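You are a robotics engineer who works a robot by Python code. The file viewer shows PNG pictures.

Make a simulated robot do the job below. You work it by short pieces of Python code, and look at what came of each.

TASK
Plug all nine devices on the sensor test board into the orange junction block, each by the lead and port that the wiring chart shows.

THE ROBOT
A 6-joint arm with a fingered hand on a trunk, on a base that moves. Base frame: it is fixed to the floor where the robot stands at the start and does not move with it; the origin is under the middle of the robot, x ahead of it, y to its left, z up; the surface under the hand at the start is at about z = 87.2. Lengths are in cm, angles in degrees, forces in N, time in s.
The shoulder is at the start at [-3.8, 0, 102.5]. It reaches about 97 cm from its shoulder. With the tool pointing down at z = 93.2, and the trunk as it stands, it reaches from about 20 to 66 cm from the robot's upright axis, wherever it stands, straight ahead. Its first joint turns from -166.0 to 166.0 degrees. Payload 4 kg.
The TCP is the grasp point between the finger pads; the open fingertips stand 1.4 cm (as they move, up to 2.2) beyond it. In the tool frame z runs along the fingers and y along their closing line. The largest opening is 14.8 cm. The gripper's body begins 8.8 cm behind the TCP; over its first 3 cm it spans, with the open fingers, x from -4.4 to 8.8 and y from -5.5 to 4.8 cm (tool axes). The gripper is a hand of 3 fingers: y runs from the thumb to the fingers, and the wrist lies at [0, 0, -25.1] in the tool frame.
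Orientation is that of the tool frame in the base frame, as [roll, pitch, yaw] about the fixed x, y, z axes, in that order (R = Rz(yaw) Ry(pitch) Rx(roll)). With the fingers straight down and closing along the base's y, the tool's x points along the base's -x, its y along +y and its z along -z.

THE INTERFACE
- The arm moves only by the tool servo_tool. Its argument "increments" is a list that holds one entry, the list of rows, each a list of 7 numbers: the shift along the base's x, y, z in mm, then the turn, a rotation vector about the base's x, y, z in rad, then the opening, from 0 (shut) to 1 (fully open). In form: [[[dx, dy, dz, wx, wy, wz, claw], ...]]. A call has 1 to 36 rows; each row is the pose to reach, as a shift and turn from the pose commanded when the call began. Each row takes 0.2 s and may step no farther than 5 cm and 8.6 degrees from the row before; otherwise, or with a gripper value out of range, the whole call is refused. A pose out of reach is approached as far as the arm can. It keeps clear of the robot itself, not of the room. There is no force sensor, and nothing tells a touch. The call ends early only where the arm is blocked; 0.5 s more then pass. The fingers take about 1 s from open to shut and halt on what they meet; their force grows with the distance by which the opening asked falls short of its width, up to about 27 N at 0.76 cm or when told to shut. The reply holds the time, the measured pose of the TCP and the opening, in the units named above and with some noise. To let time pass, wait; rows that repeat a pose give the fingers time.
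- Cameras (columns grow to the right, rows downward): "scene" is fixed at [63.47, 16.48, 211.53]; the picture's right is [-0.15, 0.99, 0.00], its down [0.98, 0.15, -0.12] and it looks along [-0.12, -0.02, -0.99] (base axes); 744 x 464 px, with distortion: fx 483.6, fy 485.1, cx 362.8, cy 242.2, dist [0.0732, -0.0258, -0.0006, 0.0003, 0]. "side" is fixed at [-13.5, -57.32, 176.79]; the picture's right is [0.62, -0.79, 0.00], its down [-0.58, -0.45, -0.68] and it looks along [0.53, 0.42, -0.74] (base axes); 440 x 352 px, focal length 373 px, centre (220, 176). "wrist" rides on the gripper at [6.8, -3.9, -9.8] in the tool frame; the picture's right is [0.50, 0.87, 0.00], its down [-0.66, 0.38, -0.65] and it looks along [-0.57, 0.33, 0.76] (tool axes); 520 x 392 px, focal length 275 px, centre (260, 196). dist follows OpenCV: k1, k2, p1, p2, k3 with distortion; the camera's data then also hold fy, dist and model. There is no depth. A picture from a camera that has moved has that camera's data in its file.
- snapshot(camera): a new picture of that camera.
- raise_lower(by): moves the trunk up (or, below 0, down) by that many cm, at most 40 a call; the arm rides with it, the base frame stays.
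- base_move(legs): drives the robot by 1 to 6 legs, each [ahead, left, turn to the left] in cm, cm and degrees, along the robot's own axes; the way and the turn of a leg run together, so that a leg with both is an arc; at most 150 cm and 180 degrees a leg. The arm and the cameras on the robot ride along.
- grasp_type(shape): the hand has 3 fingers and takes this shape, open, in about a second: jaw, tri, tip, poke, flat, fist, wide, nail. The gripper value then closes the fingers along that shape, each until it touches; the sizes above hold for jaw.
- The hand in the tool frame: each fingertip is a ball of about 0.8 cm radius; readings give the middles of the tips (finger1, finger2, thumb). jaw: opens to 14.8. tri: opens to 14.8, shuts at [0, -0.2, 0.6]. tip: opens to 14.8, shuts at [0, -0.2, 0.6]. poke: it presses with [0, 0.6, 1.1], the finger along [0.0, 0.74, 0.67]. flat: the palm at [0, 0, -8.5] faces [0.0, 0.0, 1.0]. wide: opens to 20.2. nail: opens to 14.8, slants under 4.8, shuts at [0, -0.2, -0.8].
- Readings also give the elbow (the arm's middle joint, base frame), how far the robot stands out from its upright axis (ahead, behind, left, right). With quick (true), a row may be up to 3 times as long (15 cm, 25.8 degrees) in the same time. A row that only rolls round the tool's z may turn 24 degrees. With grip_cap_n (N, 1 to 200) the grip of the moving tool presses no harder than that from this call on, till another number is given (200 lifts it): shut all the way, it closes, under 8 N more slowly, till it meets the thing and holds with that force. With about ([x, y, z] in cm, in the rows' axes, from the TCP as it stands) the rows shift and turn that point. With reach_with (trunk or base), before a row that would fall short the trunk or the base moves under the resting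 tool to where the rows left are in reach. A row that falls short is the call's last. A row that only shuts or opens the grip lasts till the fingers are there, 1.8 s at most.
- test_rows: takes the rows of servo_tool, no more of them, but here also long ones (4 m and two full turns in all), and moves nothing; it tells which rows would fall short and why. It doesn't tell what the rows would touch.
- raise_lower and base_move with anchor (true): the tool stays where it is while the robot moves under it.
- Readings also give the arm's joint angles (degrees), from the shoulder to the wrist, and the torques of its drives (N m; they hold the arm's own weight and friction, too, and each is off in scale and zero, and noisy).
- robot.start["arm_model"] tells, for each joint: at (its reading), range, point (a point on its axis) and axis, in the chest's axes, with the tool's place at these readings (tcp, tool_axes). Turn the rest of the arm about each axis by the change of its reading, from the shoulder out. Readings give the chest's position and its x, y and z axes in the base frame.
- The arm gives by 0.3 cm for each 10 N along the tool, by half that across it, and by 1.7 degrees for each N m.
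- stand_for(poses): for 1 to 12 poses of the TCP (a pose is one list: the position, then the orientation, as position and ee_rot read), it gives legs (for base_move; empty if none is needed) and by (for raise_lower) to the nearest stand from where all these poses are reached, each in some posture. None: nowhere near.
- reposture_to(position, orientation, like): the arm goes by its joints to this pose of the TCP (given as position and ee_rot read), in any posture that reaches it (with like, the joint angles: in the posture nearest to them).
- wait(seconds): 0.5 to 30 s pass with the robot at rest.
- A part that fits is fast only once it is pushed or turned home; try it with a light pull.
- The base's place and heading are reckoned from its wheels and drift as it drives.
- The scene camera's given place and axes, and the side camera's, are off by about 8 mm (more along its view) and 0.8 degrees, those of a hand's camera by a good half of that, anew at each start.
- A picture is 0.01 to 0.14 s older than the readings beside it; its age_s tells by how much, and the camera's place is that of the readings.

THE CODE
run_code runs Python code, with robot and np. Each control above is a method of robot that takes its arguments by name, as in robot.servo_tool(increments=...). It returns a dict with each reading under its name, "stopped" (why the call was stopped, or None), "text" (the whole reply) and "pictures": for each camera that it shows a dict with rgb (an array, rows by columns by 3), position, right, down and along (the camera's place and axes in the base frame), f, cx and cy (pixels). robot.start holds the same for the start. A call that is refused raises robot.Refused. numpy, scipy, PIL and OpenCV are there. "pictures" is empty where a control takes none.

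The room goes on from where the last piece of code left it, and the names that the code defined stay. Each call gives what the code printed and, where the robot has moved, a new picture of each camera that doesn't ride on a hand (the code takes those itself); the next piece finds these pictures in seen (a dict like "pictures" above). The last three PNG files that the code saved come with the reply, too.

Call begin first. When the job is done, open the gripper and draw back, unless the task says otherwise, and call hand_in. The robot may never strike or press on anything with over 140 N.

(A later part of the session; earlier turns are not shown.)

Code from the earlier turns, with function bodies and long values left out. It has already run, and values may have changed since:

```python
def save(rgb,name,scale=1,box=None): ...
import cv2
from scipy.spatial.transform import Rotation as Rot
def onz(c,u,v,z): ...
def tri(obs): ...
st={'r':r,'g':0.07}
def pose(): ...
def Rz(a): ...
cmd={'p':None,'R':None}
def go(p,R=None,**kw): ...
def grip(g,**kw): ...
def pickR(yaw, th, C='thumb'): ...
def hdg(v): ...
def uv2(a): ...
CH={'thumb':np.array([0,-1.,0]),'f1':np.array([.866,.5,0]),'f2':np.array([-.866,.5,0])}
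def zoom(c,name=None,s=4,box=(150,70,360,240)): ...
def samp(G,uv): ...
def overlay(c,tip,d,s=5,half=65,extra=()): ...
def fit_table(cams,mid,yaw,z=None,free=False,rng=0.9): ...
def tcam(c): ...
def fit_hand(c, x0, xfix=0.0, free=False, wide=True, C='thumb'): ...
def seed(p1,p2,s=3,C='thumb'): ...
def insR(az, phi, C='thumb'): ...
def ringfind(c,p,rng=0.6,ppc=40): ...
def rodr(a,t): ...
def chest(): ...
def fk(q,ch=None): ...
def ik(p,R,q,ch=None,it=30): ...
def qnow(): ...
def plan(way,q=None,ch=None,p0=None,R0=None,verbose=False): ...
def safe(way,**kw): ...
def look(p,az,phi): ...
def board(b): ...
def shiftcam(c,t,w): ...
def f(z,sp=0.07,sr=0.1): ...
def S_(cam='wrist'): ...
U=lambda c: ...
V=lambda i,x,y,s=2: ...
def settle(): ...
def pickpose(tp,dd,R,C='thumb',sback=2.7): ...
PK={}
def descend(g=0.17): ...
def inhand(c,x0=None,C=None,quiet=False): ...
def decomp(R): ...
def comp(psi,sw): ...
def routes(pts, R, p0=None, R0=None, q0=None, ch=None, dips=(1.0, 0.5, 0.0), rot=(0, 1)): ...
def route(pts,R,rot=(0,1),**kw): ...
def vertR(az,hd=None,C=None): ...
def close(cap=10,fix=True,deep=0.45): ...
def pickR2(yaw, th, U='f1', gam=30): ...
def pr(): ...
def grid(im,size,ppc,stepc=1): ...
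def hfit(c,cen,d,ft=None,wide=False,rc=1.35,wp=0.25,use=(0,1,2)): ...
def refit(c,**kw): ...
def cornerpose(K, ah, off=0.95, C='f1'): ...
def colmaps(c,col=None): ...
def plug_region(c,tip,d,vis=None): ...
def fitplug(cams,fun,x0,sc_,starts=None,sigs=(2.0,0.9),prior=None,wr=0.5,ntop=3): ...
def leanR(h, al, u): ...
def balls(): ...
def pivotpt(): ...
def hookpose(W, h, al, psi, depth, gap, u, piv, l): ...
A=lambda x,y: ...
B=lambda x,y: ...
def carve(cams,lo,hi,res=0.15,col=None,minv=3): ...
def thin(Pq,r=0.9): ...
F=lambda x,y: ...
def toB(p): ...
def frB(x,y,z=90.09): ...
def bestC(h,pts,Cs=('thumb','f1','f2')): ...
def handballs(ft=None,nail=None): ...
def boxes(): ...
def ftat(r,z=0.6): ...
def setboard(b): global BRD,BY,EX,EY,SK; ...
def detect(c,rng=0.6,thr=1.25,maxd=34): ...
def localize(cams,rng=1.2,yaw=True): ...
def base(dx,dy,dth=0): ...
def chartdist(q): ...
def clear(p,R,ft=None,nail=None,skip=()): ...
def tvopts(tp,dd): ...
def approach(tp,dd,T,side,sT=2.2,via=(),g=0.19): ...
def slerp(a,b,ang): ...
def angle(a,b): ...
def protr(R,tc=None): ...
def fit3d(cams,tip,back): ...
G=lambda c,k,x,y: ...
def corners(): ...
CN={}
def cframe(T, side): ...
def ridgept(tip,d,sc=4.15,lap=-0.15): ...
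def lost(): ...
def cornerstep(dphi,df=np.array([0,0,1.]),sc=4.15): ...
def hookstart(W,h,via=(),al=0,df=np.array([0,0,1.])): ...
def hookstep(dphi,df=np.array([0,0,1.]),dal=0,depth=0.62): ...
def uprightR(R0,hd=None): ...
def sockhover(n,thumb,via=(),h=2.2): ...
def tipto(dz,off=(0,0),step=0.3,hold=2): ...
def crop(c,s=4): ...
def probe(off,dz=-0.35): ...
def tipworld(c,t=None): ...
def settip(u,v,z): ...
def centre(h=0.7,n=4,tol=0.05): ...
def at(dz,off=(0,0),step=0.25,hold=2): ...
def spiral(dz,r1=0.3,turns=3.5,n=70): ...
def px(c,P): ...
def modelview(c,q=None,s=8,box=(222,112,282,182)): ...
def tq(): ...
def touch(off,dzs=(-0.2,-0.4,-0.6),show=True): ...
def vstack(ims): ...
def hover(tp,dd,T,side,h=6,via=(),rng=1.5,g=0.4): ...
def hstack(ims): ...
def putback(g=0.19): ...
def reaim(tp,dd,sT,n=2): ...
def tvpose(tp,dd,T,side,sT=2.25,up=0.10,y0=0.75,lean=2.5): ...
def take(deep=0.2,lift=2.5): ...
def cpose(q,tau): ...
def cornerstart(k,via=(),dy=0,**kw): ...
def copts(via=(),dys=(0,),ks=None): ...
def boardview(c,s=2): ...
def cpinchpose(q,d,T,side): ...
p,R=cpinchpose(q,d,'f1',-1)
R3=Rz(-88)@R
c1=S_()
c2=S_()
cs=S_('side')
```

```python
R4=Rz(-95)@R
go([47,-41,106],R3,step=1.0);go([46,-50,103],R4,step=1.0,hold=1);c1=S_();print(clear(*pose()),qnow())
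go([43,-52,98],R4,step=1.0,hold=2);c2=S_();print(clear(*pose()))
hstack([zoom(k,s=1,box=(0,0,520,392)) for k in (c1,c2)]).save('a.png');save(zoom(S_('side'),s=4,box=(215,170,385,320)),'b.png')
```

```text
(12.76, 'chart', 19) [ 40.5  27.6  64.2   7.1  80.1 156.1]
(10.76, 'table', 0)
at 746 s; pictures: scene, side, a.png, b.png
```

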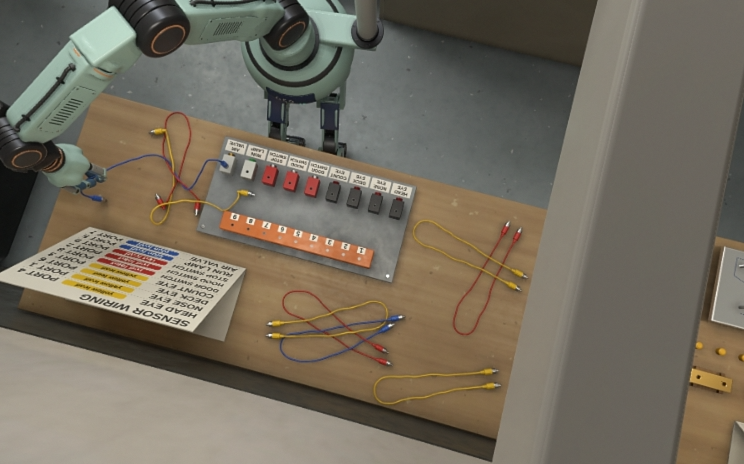

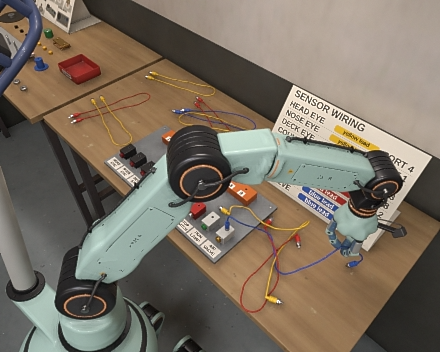

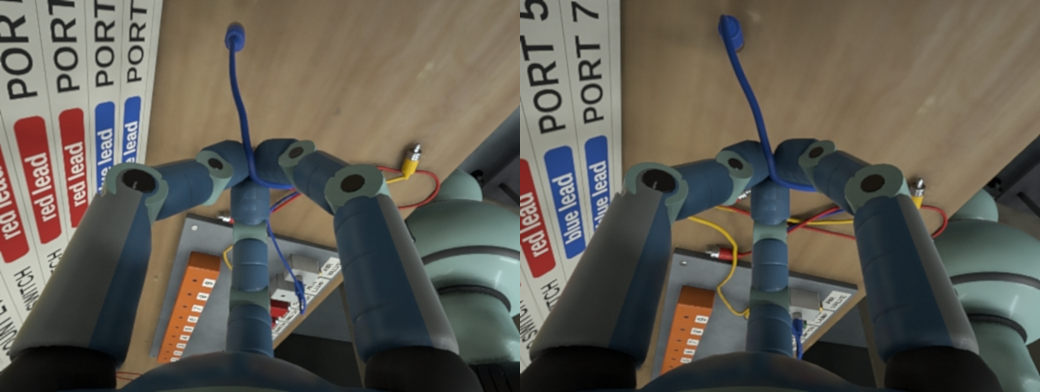

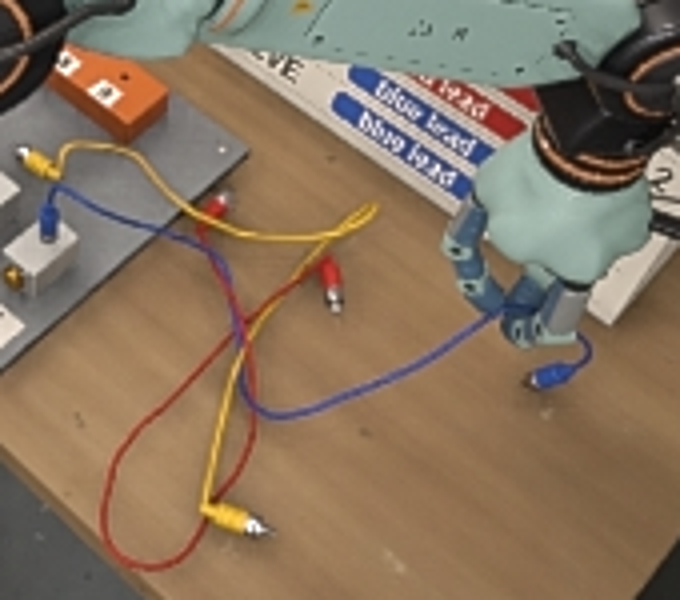

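```python
go([42,-50,102],R4,step=1.0,hold=1);go([41,-48,100.5],R4,step=0.7);go([40.5,-45,97],R4,step=0.7,hold=1);c1=S_()
go([40,-42.5,93],R4,step=0.7);go([40,-42,91],R4,step=0.7,hold=2);c2=S_()
hstack([zoom(k,s=1,box=(0,0,520,392)) for k in (c1,c2)]).save('a.png');save(zoom(S_('side'),s=4,box=(215,170,385,320)),'b.png')
```

```text
at 755 s; pictures: scene, side, a.png, b.png
```

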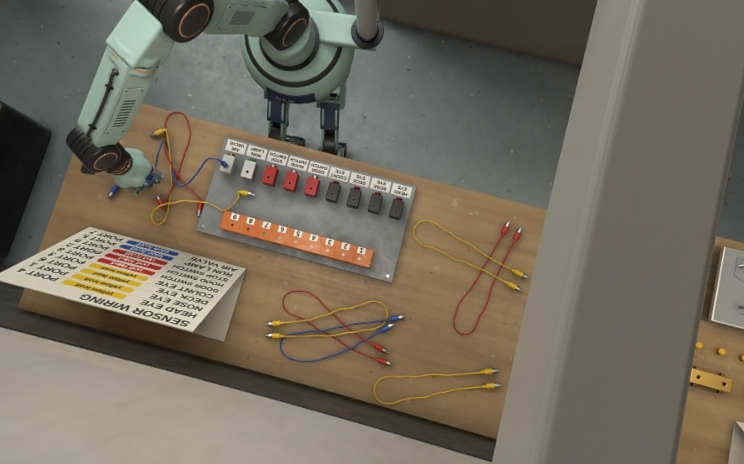

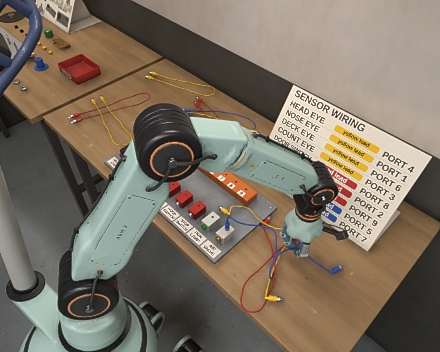

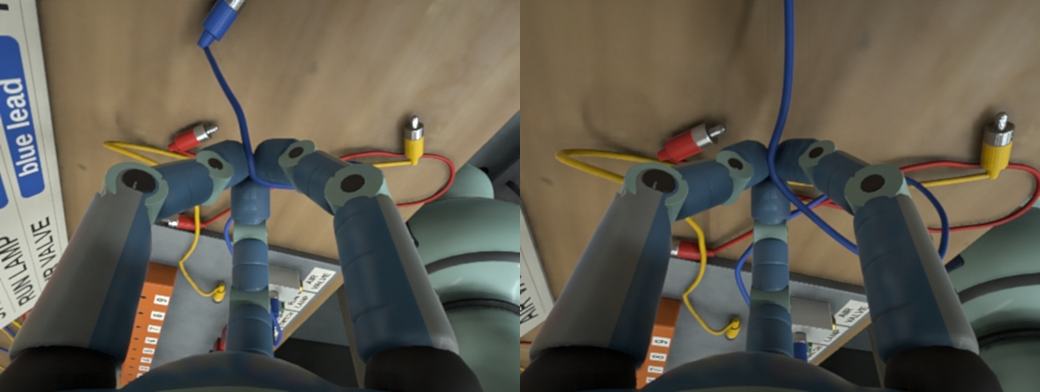

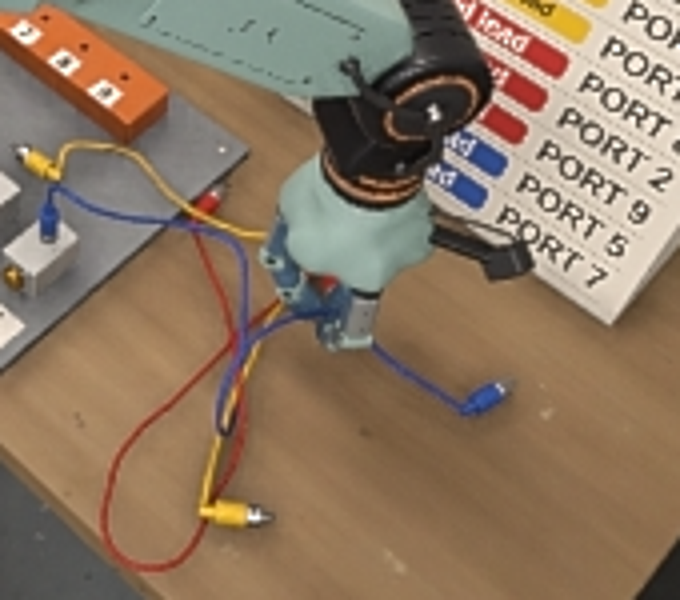

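```python
go([40,-43,89.5],R4,step=0.7,hold=1);grip(0.25);go([40,-43,94],R4,step=1.0);go([41,-50,98],R4,g=0.5,hold=2);settle();c=S_()
save(zoom(c,s=2,box=(0,0,520,392)),'a.png')
def blobs(c,col=None,z=86.67,minw=0.42):
    # plug bodies = thick parts of the colour mask
    m=(colmaps(c,col)[0]>0.5).astype(np.uint8);dt=cv2.distanceTransform(cv2.morphologyEx(m,cv2.MORPH_CLOSE,np.ones((3,3),np.uint8)),cv2.DIST_L2,5)
    vv,uu=np.mgrid[:m.shape[0],:m.shape[1]];rz=c['along'][2]+(uu-c['cx'])/c['f']*c['right'][2]+(vv-c['cy'])/c['f']*c['down'][2]
    dep=np.where(rz<-0.05,(z-c['position'][2])/np.minimum(rz,-0.05),1e3);w=dt*dep/c['f']
    n,lab=cv2.connectedComponents(((w>minw)&(dep<45)).astype(np.uint8));o=[]
    for k in range(1,n):
        v,u=np.nonzero(lab==k)
        if len(u)>3: o.append((onz(c,u.mean(),v.mean(),z),(round(u.mean()),round(v.mean())),len(u)))
    return o
def findplug(c,near,z=86.67,yaw=None,rng=3.5):
    B=[b for b in blobs(c,None,z) if np.linalg.norm(b[0][:2]-np.array(near)[:2])<rng];B.sort(key=lambda b:np.linalg.norm(b[0][:2]-np.array(near)[:2]))
    m=B[0][0];fun=lambda x:(np.array([x[0],x[1],z])+2.7*uv2(x[2]*20),uv2(x[2]*20))
    ys=np.arange(0,360,10) if yaw is None else yaw+np.arange(-40,41,10)
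    starts=[np.array([i,j,y/20]) for i in (-.3,0,.3) for j in (-.3,0,.3) for y in ys]
    x,s=fitplug([c],fun,[m[0],m[1],0],[0.15]*3,starts,ntop=5);tp,dd=fun(x);print('plug',tp,round(hdg(dd),1),round(s,2));return tp,dd
print(blobs(c))
tp,dd=findplug(c,(44,-54),rng=6);save(overlay(c,tp,dd,s=3,half=50),'b.png');tvopts(tp,dd)
```

```text
[(array([ 41.02, -55.62,  86.67]), (266, 5), 112), (array([ 57.37, -43.37,  86.67]), (42, 125), 299), (array([ 60.67, -42.  ,  86.67]), (4, 132), 136)]
plug [ 44.22 -56.73  86.67] -18.0 0.69
f1 1 cam az 148 (8.88, 'chart', 9) (210, np.float64(-60.0))
f1 -1 cam az -32 (7.29, 'chart', 16) (30, np.float64(117.0))
f2 1 cam az -92 (8.88, 'chart', 16) no route
f2 -1 cam az 88 (7.29, 'chart', 2) (150, np.float64(-3.0))
thumb 1 cam az 28 (7.05, 'chart', 22) (90, np.float64(60.0))
thumb -1 cam az -152 (7.29, 'chart', 9) (270, np.float64(-123.0))
at 760 s; pictures: scene, side, a.png, b.png
```

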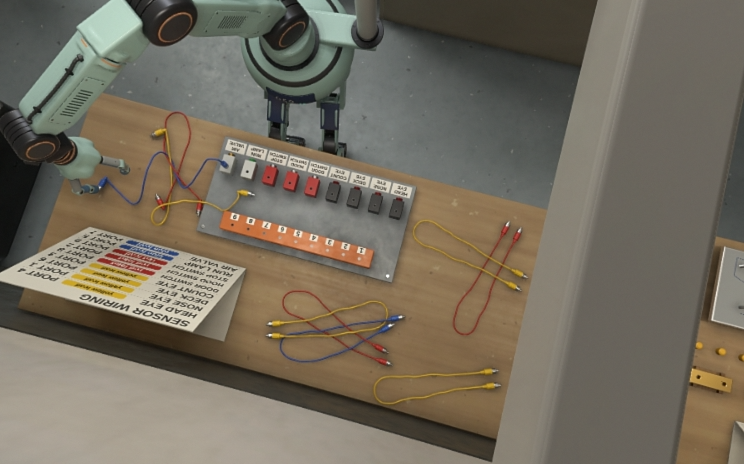

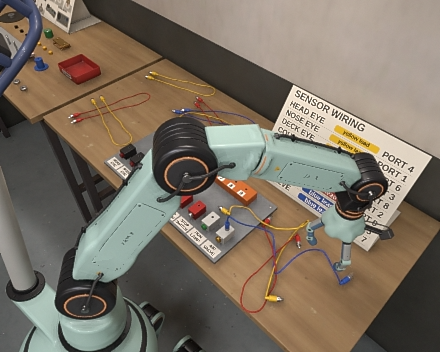

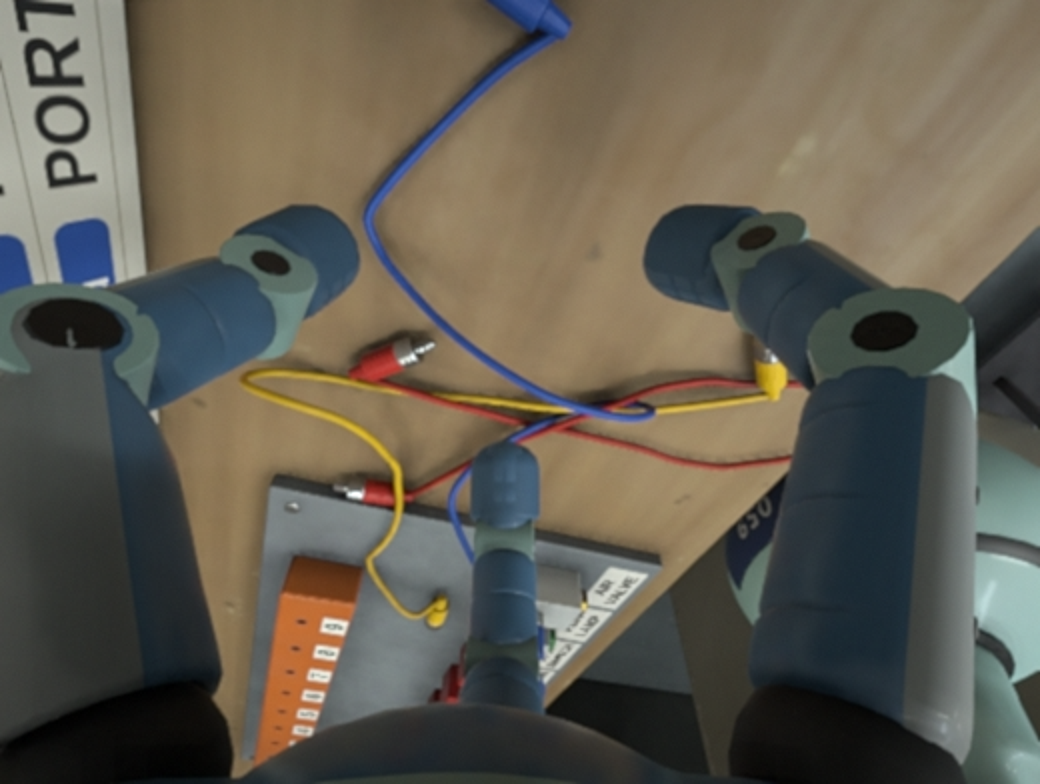

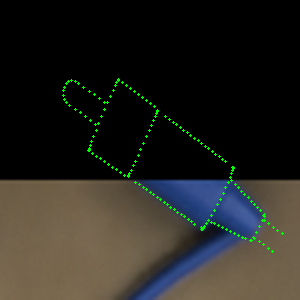

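```python
tp,dd,c=hover(tp,dd,'thumb',1,h=5,rng=0.9)
i1=approach(tp,dd,'thumb',1,sT=2.25,g=0.205)
i2=take();hstack([i1,i2]).save('a.png')
```

```text
hover fit [ 44.3  -56.67  86.67] -18.7 0.67
2.5cm [ 44.41 -56.82  86.67] -18.4 0.65
low [ 44.35 -56.68  86.67] -18.0 0.63 off [-0.05  0.13  0.  ] err [ 0.12 -0.04 -0.08]
press [-0.19 -0.08  0.43] cap2 [ 1.4   0.83 -1.42  0.83  0.02 -1.71] cap6 [ 1.23  0.74 -1.3   0.72  0.01 -1.59]
hfit tip [ 2.59 -0.74  1.15] dir [ 0.99 -0.12  0.03] phi 88.4 score 0.52 dist [1.43 1.3  1.23] s [1.55 4.06 2.44]
at 776 s; pictures: scene, side, a.png
```

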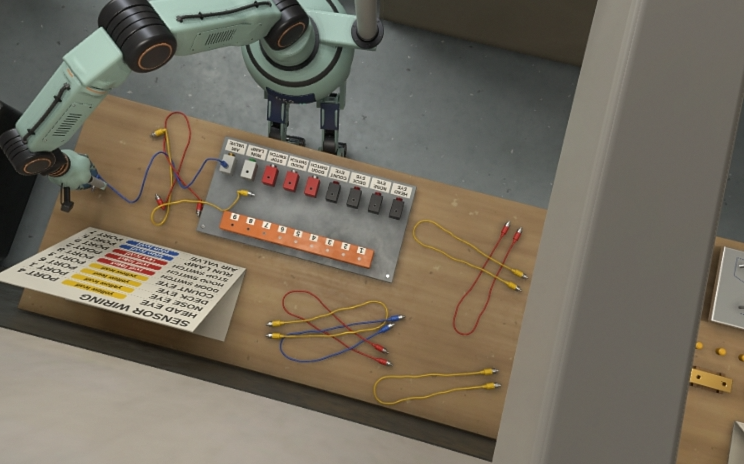

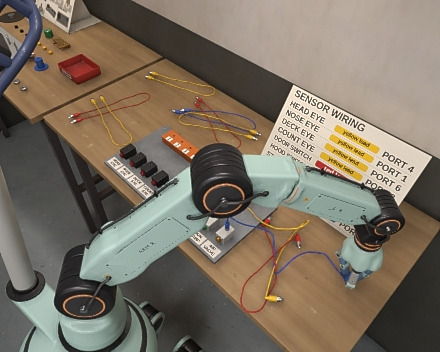

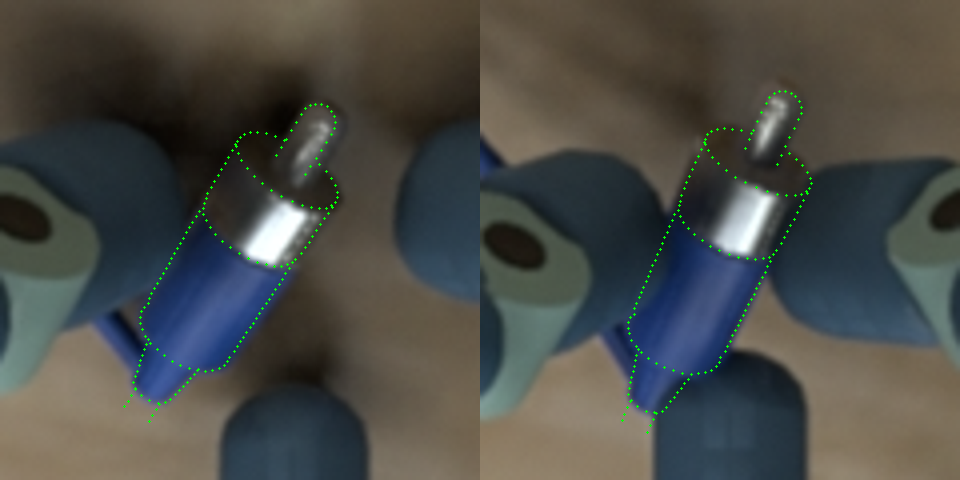

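```python
LEAN={'a':6.0,'y0':0.72}
def tvpose(tp,dd,T,side,sT=2.25,up=0.10,y0=None,lean=None):
    y0=LEAN['y0'] if y0 is None else y0;lean=LEAN['a'] if lean is None else lean
    R=pickR(hdg(dd)+90*side,0,T);dh=uv2(hdg(dd));ax=np.cross(dh,dd);n=np.linalg.norm(ax)
    if n>1e-6: R=Rot.from_rotvec(ax/n*np.arcsin(n)).as_matrix()@R
    e=R@CH[T];R=Rot.from_rotvec(np.cross(e,R[:,2])*np.radians(lean)).as_matrix()@R
    return tp-sT*dd-R@(y0*CH[T]+[0,0,0.6+up+1.5*np.radians(lean)]),R
tp,dd,c=putback(0.205);i1=reaim(tp,dd,2.22,n=3)
p,R=PK['p'],PK['R'];print((R@ftat(2.3).T).T[:,2]+p[2])
go(p+[0,0,0.3],R);go(p-[0,0,0.35],R,hold=2,step=0.3);pr()
grip(0,grip_cap_n=2);pr()
c=S_();i2=hfit(c,R.T@(PK['tp']-2.4*PK['dd']-p),R.T@PK['dd'],rc=1.35,wide=True);hstack([i1,i2]).save('a.png')
```

```text
after [ 44.85 -56.7   86.67] -9.8 0.6
low [ 44.66 -56.72  86.67] -8.7 0.6 off [-0.19 -0.06  0.  ] err [-0.03 -0.08 -0.15]
low [ 44.54 -56.75  86.67] -9.0 0.54 off [-0.12 -0.02  0.  ] err [-0.03 -0.1   0.03]
[87.12 87.12 86.76]
[0.02 0.03 0.38] [[2.0, 1.14, 0.59], [-2.01, 1.2, 0.58], [0.0, -2.18, 0.6]] [1.13 1.15 0.81] [-20.11, 0.86, -1.45, -0.3] 2.9
[-0.02  0.09  0.28] [[1.34, 0.79, 0.55], [-1.67, 0.99, 0.59], [-0.01, -1.66, 0.57]] [1.04 1.01 0.79] [-21.31, 1.33, -1.35, -0.84] 1.77
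hfit tip [ 2.38 -0.9   1.  ] dir [ 0.98 -0.2   0.  ] phi 89.7 score 0.50 dist [1.51 1.52 1.3 ] s [1.36 4.34 2.19]
at 785 s; pictures: scene, side, a.png
```

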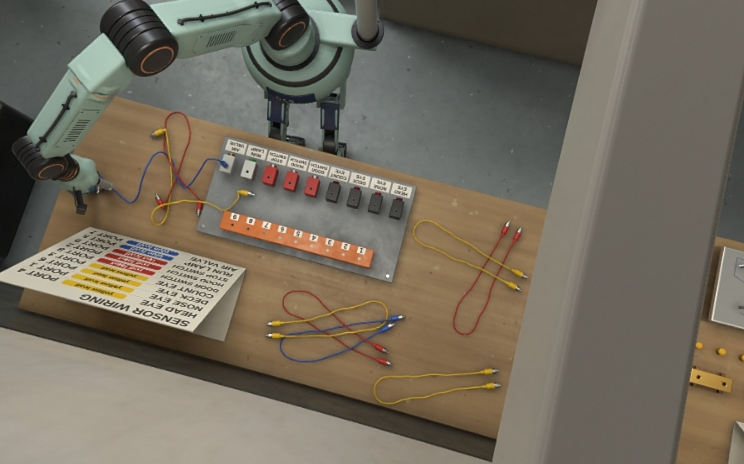

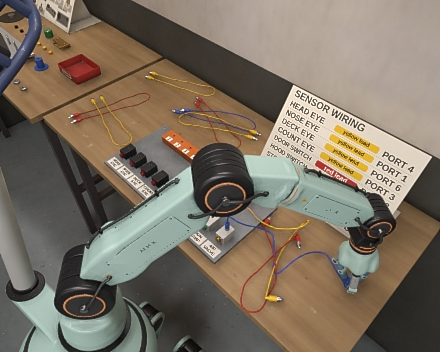

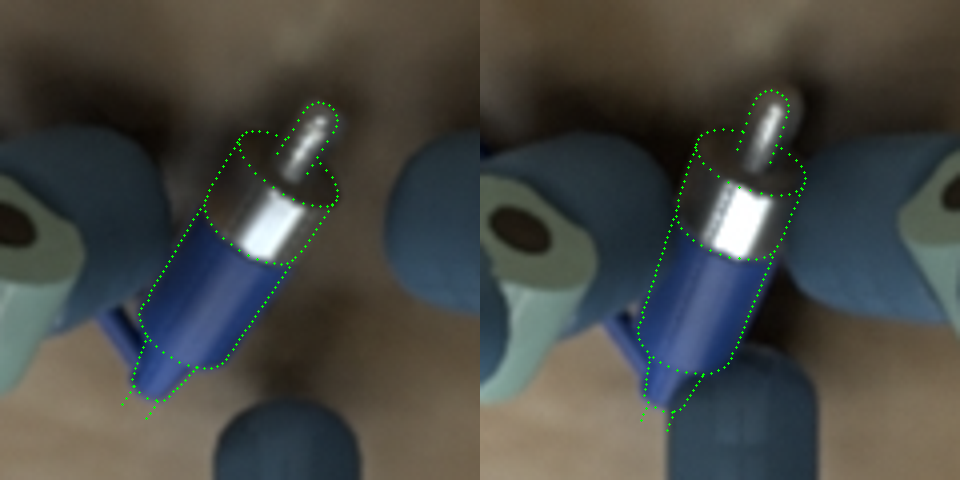

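```python
def unlean(press=0.45,lean=-1.0):
    T,side=PK['T'],PK['side'];pp,RR=cmd['p'],cmd['R'];piv=pp+RR@(1.7*CH[T]+[0,0,0.6])
    R0=pickR(hdg(PK['dd'])+90*side,0,T);e=R0@CH[T];R0=Rot.from_rotvec(np.cross(e,R0[:,2])*np.radians(lean)).as_matrix()@R0
    piv[2]=PK['tp'][2]+0.15-press
    go(piv-R0@(1.7*CH[T]+[0,0,0.55]),R0,step=0.3,astep=2,hold=2);pr()
unlean();grip(0,grip_cap_n=6);pr()
go(cmd['p']+[0,0,0.6],step=0.25);go(cmd['p']+[0,0,2.5],step=0.6,hold=2);c=S_();print(st['r']['fingertips'])
save(refit(c,rc=1.35,wide=True),'a.png')
```

```text
[-0.04 -0.11  0.67] [[1.17, 0.7, 0.6], [-1.5, 0.9, 0.61], [-0.01, -1.67, 0.59]] [0.93 0.92 0.97] [-21.61, 0.9, -0.61, 0.25] 1.77
[ 0.02 -0.04  0.49] [[0.97, 0.84, 0.54], [-1.41, 0.92, 0.53], [0.09, -1.55, 0.48]] [0.81 0.81 0.9 ] [-20.43, 0.94, -1.23, -0.04] 1.85
[[0.89, 0.83, 0.49], [-1.28, 0.95, 0.53], [0.03, -1.76, 0.59]]
hfit tip [ 2.42 -1.01  1.1 ] dir [ 0.97 -0.23  0.04] phi 87.8 score 0.53 dist [1.54 1.32 1.34] s [1.92 4.06 2.17]
at 790 s; pictures: scene, side, a.png
```

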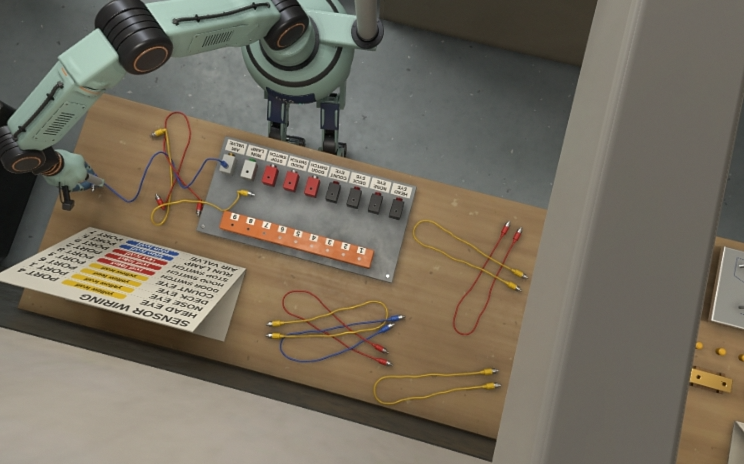

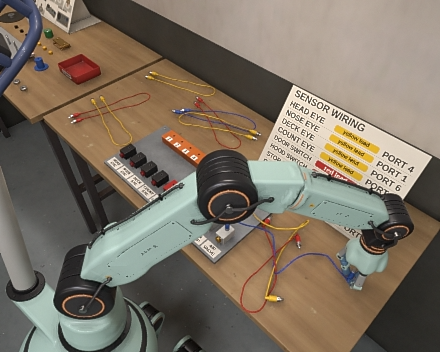

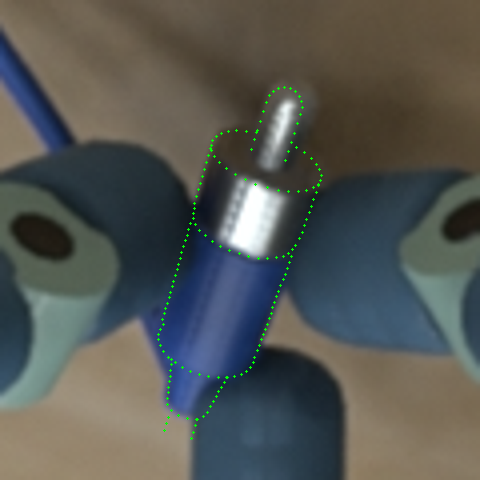

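```python
go(cmd['p']+[0,1,8],step=1.5)
def cornerstart(k,via=(),dy=0,a0=0.7,**kw):
    CN.clear();CN.update(k=k,dy=dy);q=rpt(a0,0);p,R=cpose(q,0)
    route(list(via)+[p+[0,0,4]],R,step=2.5,**kw);go(p+[0,0,1.0],R,hold=2,step=1);settle();c=S_();CN['c']=c
    if lost(): raise RuntimeError('plug lost')
    localize([c],0.7,yaw=False)
    return refit(c,rc=1.35,wide=True)
def rpt(a0,dz,lap=None):
    # ridge point under the barrel at lever a0, raised by dz into the plug
    a,l=cframe(PK['T'],PK['side']);t,d=PK['htp'],PK['hd'];k=(t@a-a0)/(d@a);ax=t-k*d;sn=abs(d@a)/np.hypot(d@a,d[2])
    lap=min(-0.12,ax@l+0.4) if lap is None else lap
    return a*a0+l*lap+[0,0,ax[2]+0.65/sn-dz]
im=cornerstart('n9',via=[[43,-45,100],[44,-30,100]],dy=5,a0=0.6)
hstack([im,boardview(CN['c'],2).crop((200,100,840,580))]).save('a.png');print(st['r']['fingertips'],qnow())
```

```text
too few 1
hfit tip [ 2.64 -1.07  0.81] dir [ 0.97 -0.22  0.01] phi 89.5 score 0.58 dist [1.49 1.47 1.27] s [2.14 4.28 2.39]
[[0.89, 0.83, 0.49], [-1.28, 0.95, 0.53], [0.03, -1.76, 0.59]] [ 11.8  11.4 105.3   2.9  52.8 168.4]
at 798 s; pictures: scene, side, a.png
```

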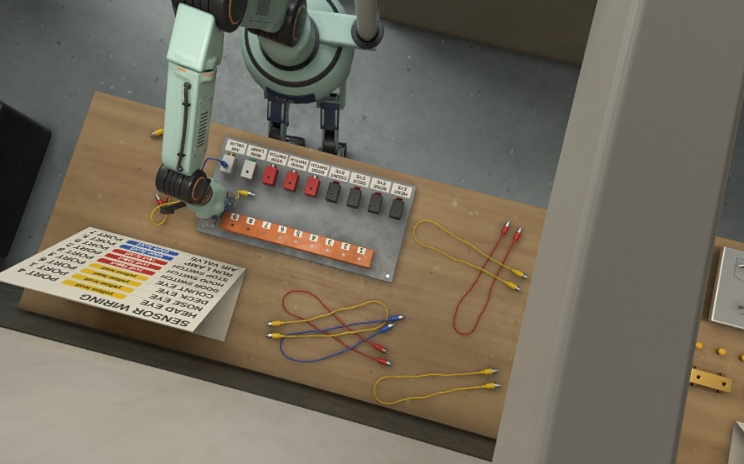

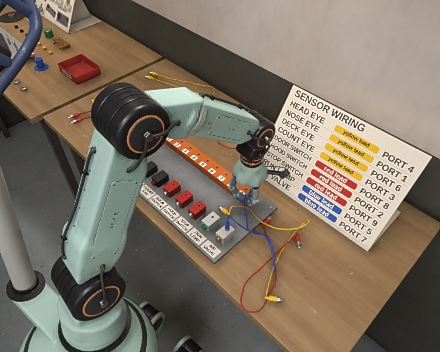

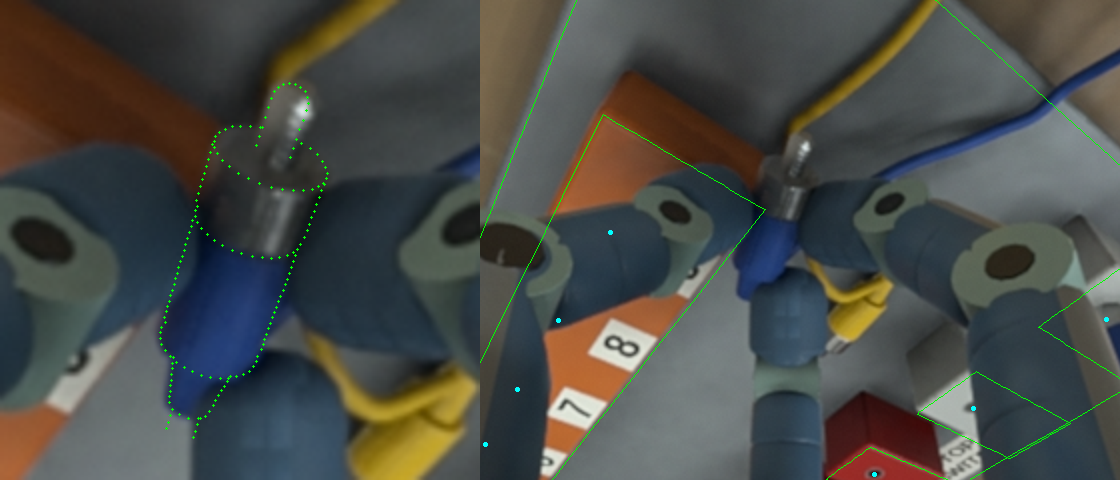

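```python
def cto(a0,z,lap=-0.15,dphi=12,df=np.array([0,0,1.])):
    a,l=cframe(PK['T'],PK['side']);q=a*a0+l*lap+[0,0,z];p,R=cpose(q,0);cl=clear(p,R)
    piv,ln=pivotpt();d2=slerp(PK['hd'],df,dphi)
    go(p,R,hold=2,step=0.2,astep=3);c=S_();CN['c']=c
    print('ridge a %.2f z %.2f'%(a0,z),cl,'err',pose()[0]-cmd['p'],np.array(st['r']['fingertips']).ravel())
    if lost(): raise RuntimeError('plug lost')
    return hfit(c,piv+(ln-2.4)*d2,d2,rc=1.35,wide=True)
print(rpt(0.6,0))
p,R=cpose(rpt(0.6,-0.2),0);go(p,R,step=0.4,hold=1);grip(0,grip_cap_n=3)
ims=[cto(0.6,1.2,dphi=8)];ims.append(cto(0.65,0.9,dphi=12));hstack(ims).save('a.png')
```

```text
[-0.6  -0.12  1.43]
ridge a 0.60 z 1.20 (-0.02, 'block', 14) err [ 0.09 -0.05  0.4 ] [ 0.99  0.81  0.48 -1.28  0.95  0.53  0.03 -1.58  0.56]
hfit tip [ 2.64 -1.04  0.76] dir [ 0.97 -0.23  0.01] phi 89.3 score 0.55 dist [1.45 1.43 1.13] s [2.04 4.28 2.42]
ridge a 0.65 z 0.90 (-0.15, 'block', 14) err [0.07 0.07 0.64] [ 0.99  0.81  0.48 -1.39  1.02  0.48 -0.01 -1.57  0.44]
hfit tip [ 2.61 -0.97  0.79] dir [ 0.97 -0.23  0.03] phi 88.4 score 0.56 dist [1.39 1.49 1.22] s [1.99 4.36 2.42]
at 801 s; pictures: scene, side, a.png
```

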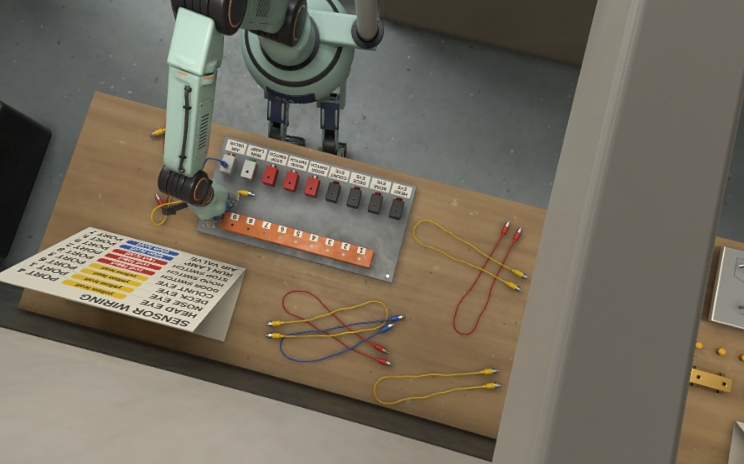

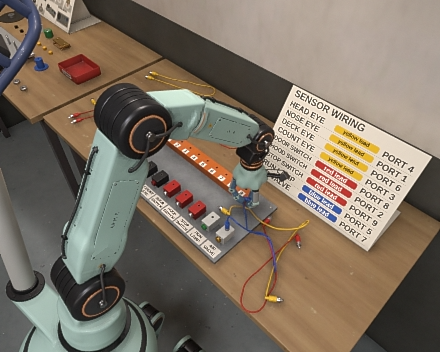

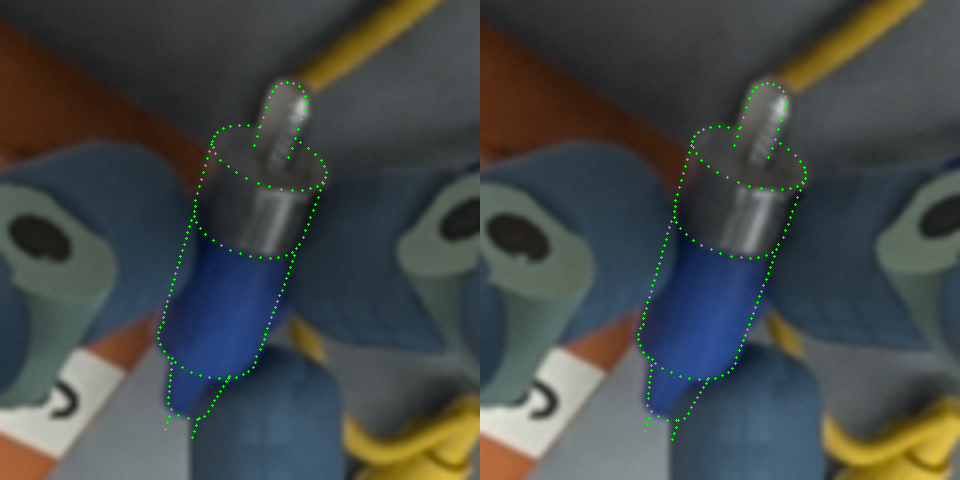

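```python
print(tq());grip(0,grip_cap_n=1.5);settle();pr();c=S_()
i1=refit(c,rc=1.35,wide=True);hstack([i1,boardview(c,3).crop((450,250,1090,730))]).save('a.png')
```

```text
(-11.17, 1.13)
[0.08 0.07 0.63] [[1.03, 0.98, 0.44], [-1.39, 1.02, 0.48], [0.0, -1.52, 0.54]] [5.15 5.12 5.07] [-10.89, 1.03, 0.99, -0.78] 1.78
hfit tip [ 2.62 -0.94  0.8 ] dir [ 0.97 -0.23  0.04] phi 87.9 score 0.56 dist [1.54 1.48 1.17] s [1.99 4.36 2.43]
at 802 s; pictures: scene, side, a.png
```

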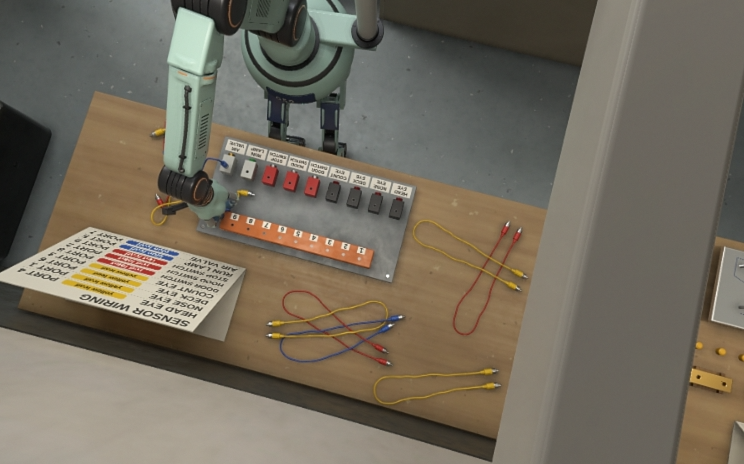

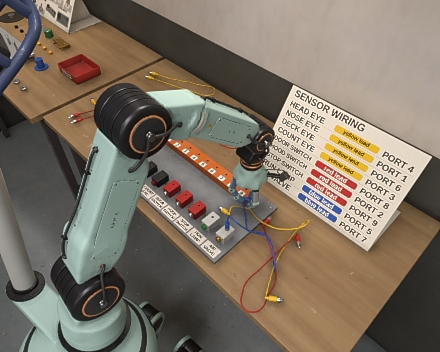

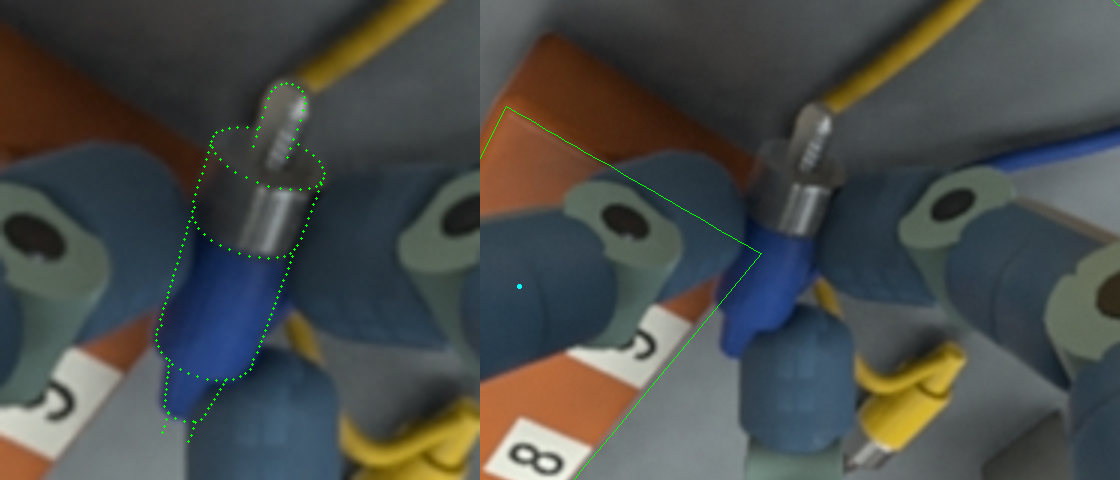

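```python
grip(0,grip_cap_n=6);go(cmd['p']+[0,0,1.0],step=0.25);go(cmd['p']+[0,0,3],step=1)
im=cornerstart('f9',via=[[48,-25,95.5]],dy=-15,a0=1.35)
hstack([im,boardview(CN['c'],2).crop((200,100,840,580))]).save('a.png');print(st['r']['fingertips'],qnow(),rpt(1.35,0))
```

```text
board shift [-0.21  0.08] yaw 0.00 n 2 res med 0.08 max 0.08
hfit tip [ 2.6  -0.99  0.97] dir [ 0.98 -0.22  0.01] phi 89.5 score 0.52 dist [1.42 1.29 1.21] s [1.99 4.13 2.37]
[[0.95, 0.71, 0.37], [-1.22, 0.85, 0.56], [0.04, -1.6, 0.59]] [ 11.1  19.3  92.8   2.5  57.2 100. ] [-1.35 -0.12  1.58]
at 810 s; pictures: scene, side, a.png
```

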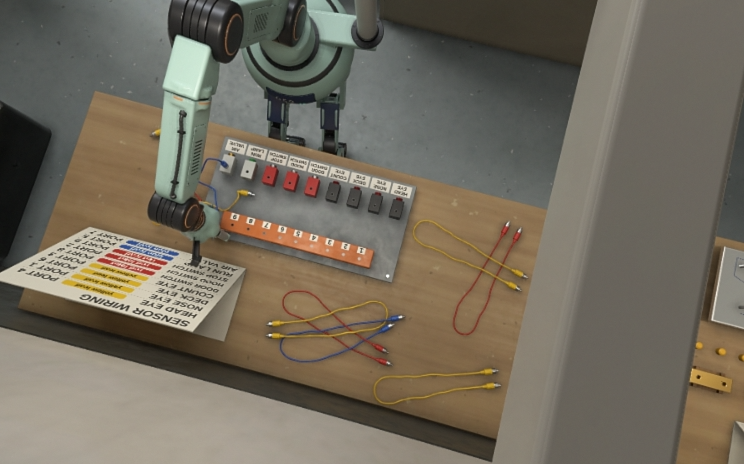

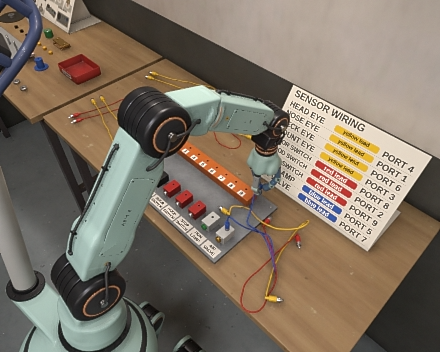

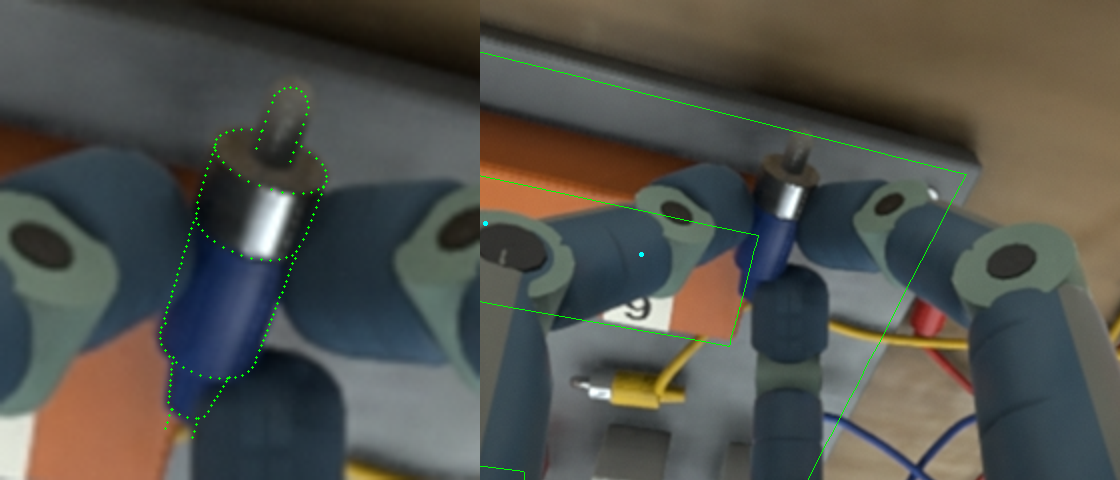

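```python
a,l=cframe(PK['T'],PK['side']);p,R=cpose(a*1.3+[0,0,1.6],0);go(p,R,step=0.4,hold=1);grip(0,grip_cap_n=3)
ims=[cto(1.3,1.05,0.0,dphi=8)];ims.append(cto(1.33,0.7,0.0,dphi=10));hstack(ims).save('a.png')
```

```text
ridge a 1.30 z 1.05 (0.24, 'block', 7) err [-0.07 -0.09  0.33] [ 1.03  0.65  0.53 -1.19  0.9   0.54  0.04 -1.6   0.59]
hfit tip [ 2.65 -0.96  1.3 ] dir [ 0.96 -0.2   0.21] phi 77.9 score 0.53 dist [1.3  1.37 1.17] s [2.03 4.2  2.52]
ridge a 1.33 z 0.70 (0.12, 'block', 7) err [0.02 0.03 0.2 ] [ 1.03  0.65  0.53 -1.19  0.9   0.54  0.04 -1.6   0.59]
hfit tip [ 2.56 -1.01  1.79] dir [ 0.85 -0.19  0.49] phi 60.8 score 0.62 dist [1.3  1.57 1.13] s [2.23 4.17 2.62]
at 813 s; pictures: scene, side, a.png
```

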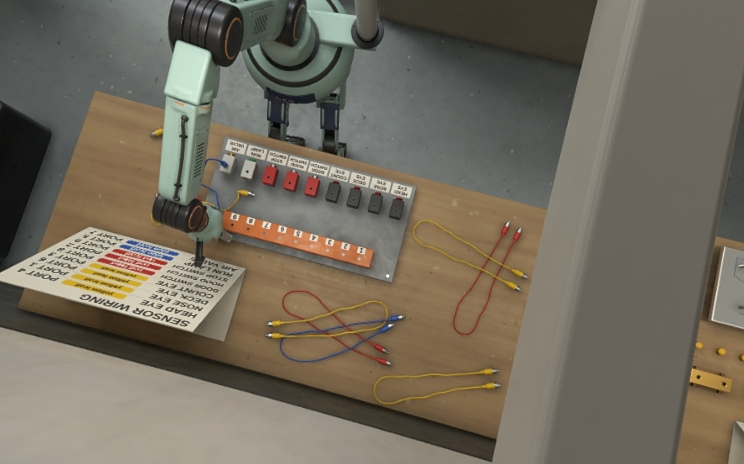

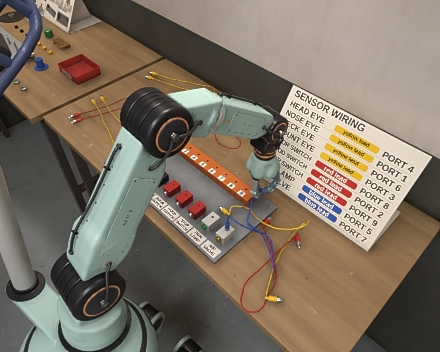

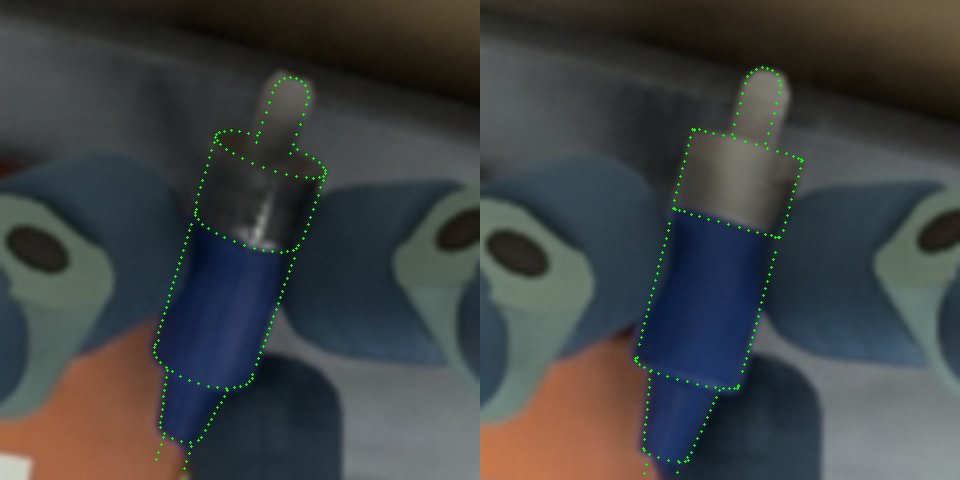

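```python
ims=[cto(1.25,0.35,-0.03,dphi=10)];ims.append(cto(1.1,0.0,-0.05,dphi=10));hstack(ims).save('a.png')
```

```text
ridge a 1.25 z 0.35 (0.11, 'block', 7) err [-0.09  0.13  0.01] [ 1.13  0.73  0.48 -0.91  0.92  0.35  0.01 -1.39  0.55]
hfit tip [ 1.89 -0.82  2.56] dir [ 0.59 -0.16  0.79] phi 37.5 score 0.59 dist [1.35 1.5  1.04] s [2.34 3.67 2.6 ]
ridge a 1.10 z 0.00 (0.18, 'block', 7) err [0.02 0.07 0.07] [ 1.13  0.73  0.48 -0.91  0.92  0.35  0.01 -1.38  0.54]
hfit tip [ 1.4  -0.65  2.94] dir [ 0.42 -0.12  0.9 ] phi 26.1 score 0.55 dist [1.35 1.52 1.08] s [2.49 3.49 2.66]
at 815 s; pictures: scene, side, a.png
```

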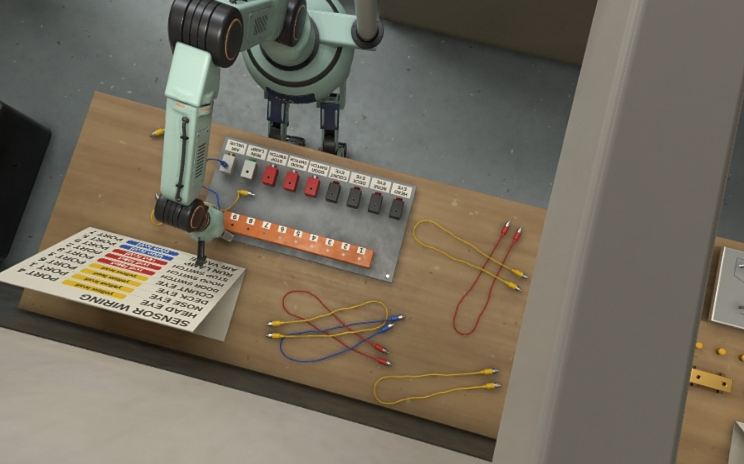

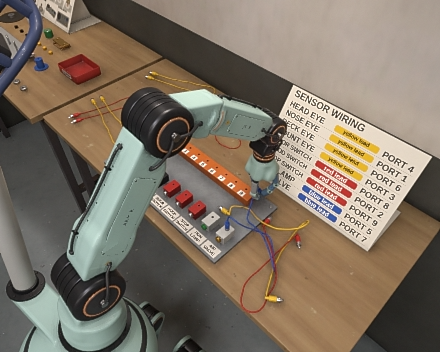

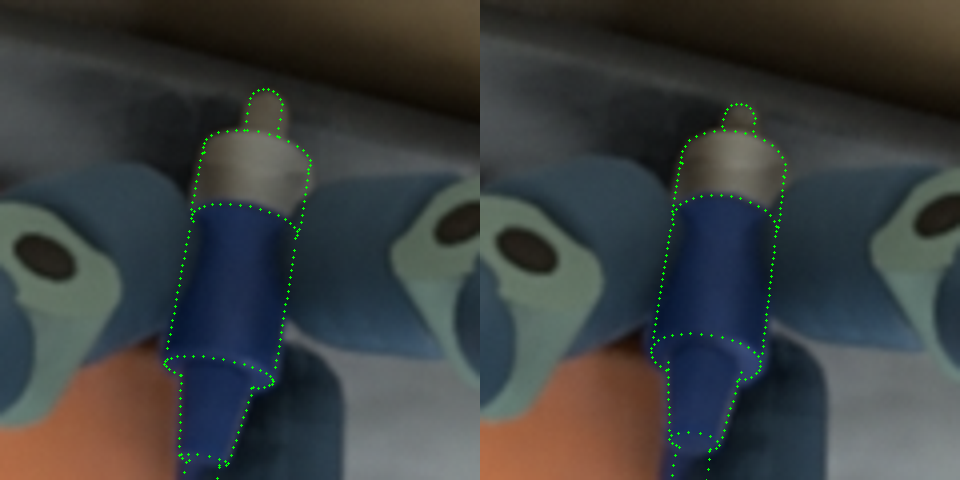

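```python
ims=[cto(0.9,0.1,-0.1,dphi=5)];ims.append(cto(0.72,0.15,-0.15,dphi=5));hstack(ims).save('a.png')
```

```text
ridge a 0.90 z 0.10 (0.18, 'block', 7) err [0.09 0.03 0.02] [ 1.13  0.73  0.48 -0.81  0.82  0.36  0.01 -1.38  0.54]
hfit tip [ 1.42 -0.68  2.94] dir [ 0.39 -0.11  0.92] phi 23.7 score 0.55 dist [1.32 1.54 1.08] s [2.52 3.39 2.66]
ridge a 0.72 z 0.15 (0.11, 'block', 7) err [ 0.24 -0.07 -0.02] [ 1.13  0.73  0.48 -0.81  0.82  0.36  0.01 -1.39  0.7 ]
hfit tip [ 1.15 -0.54  3.13] dir [ 0.29 -0.06  0.96] phi 17.1 score 0.55 dist [1.34 1.58 1.09] s [2.62 3.29 2.6 ]
at 816 s; pictures: scene, side, a.png
```

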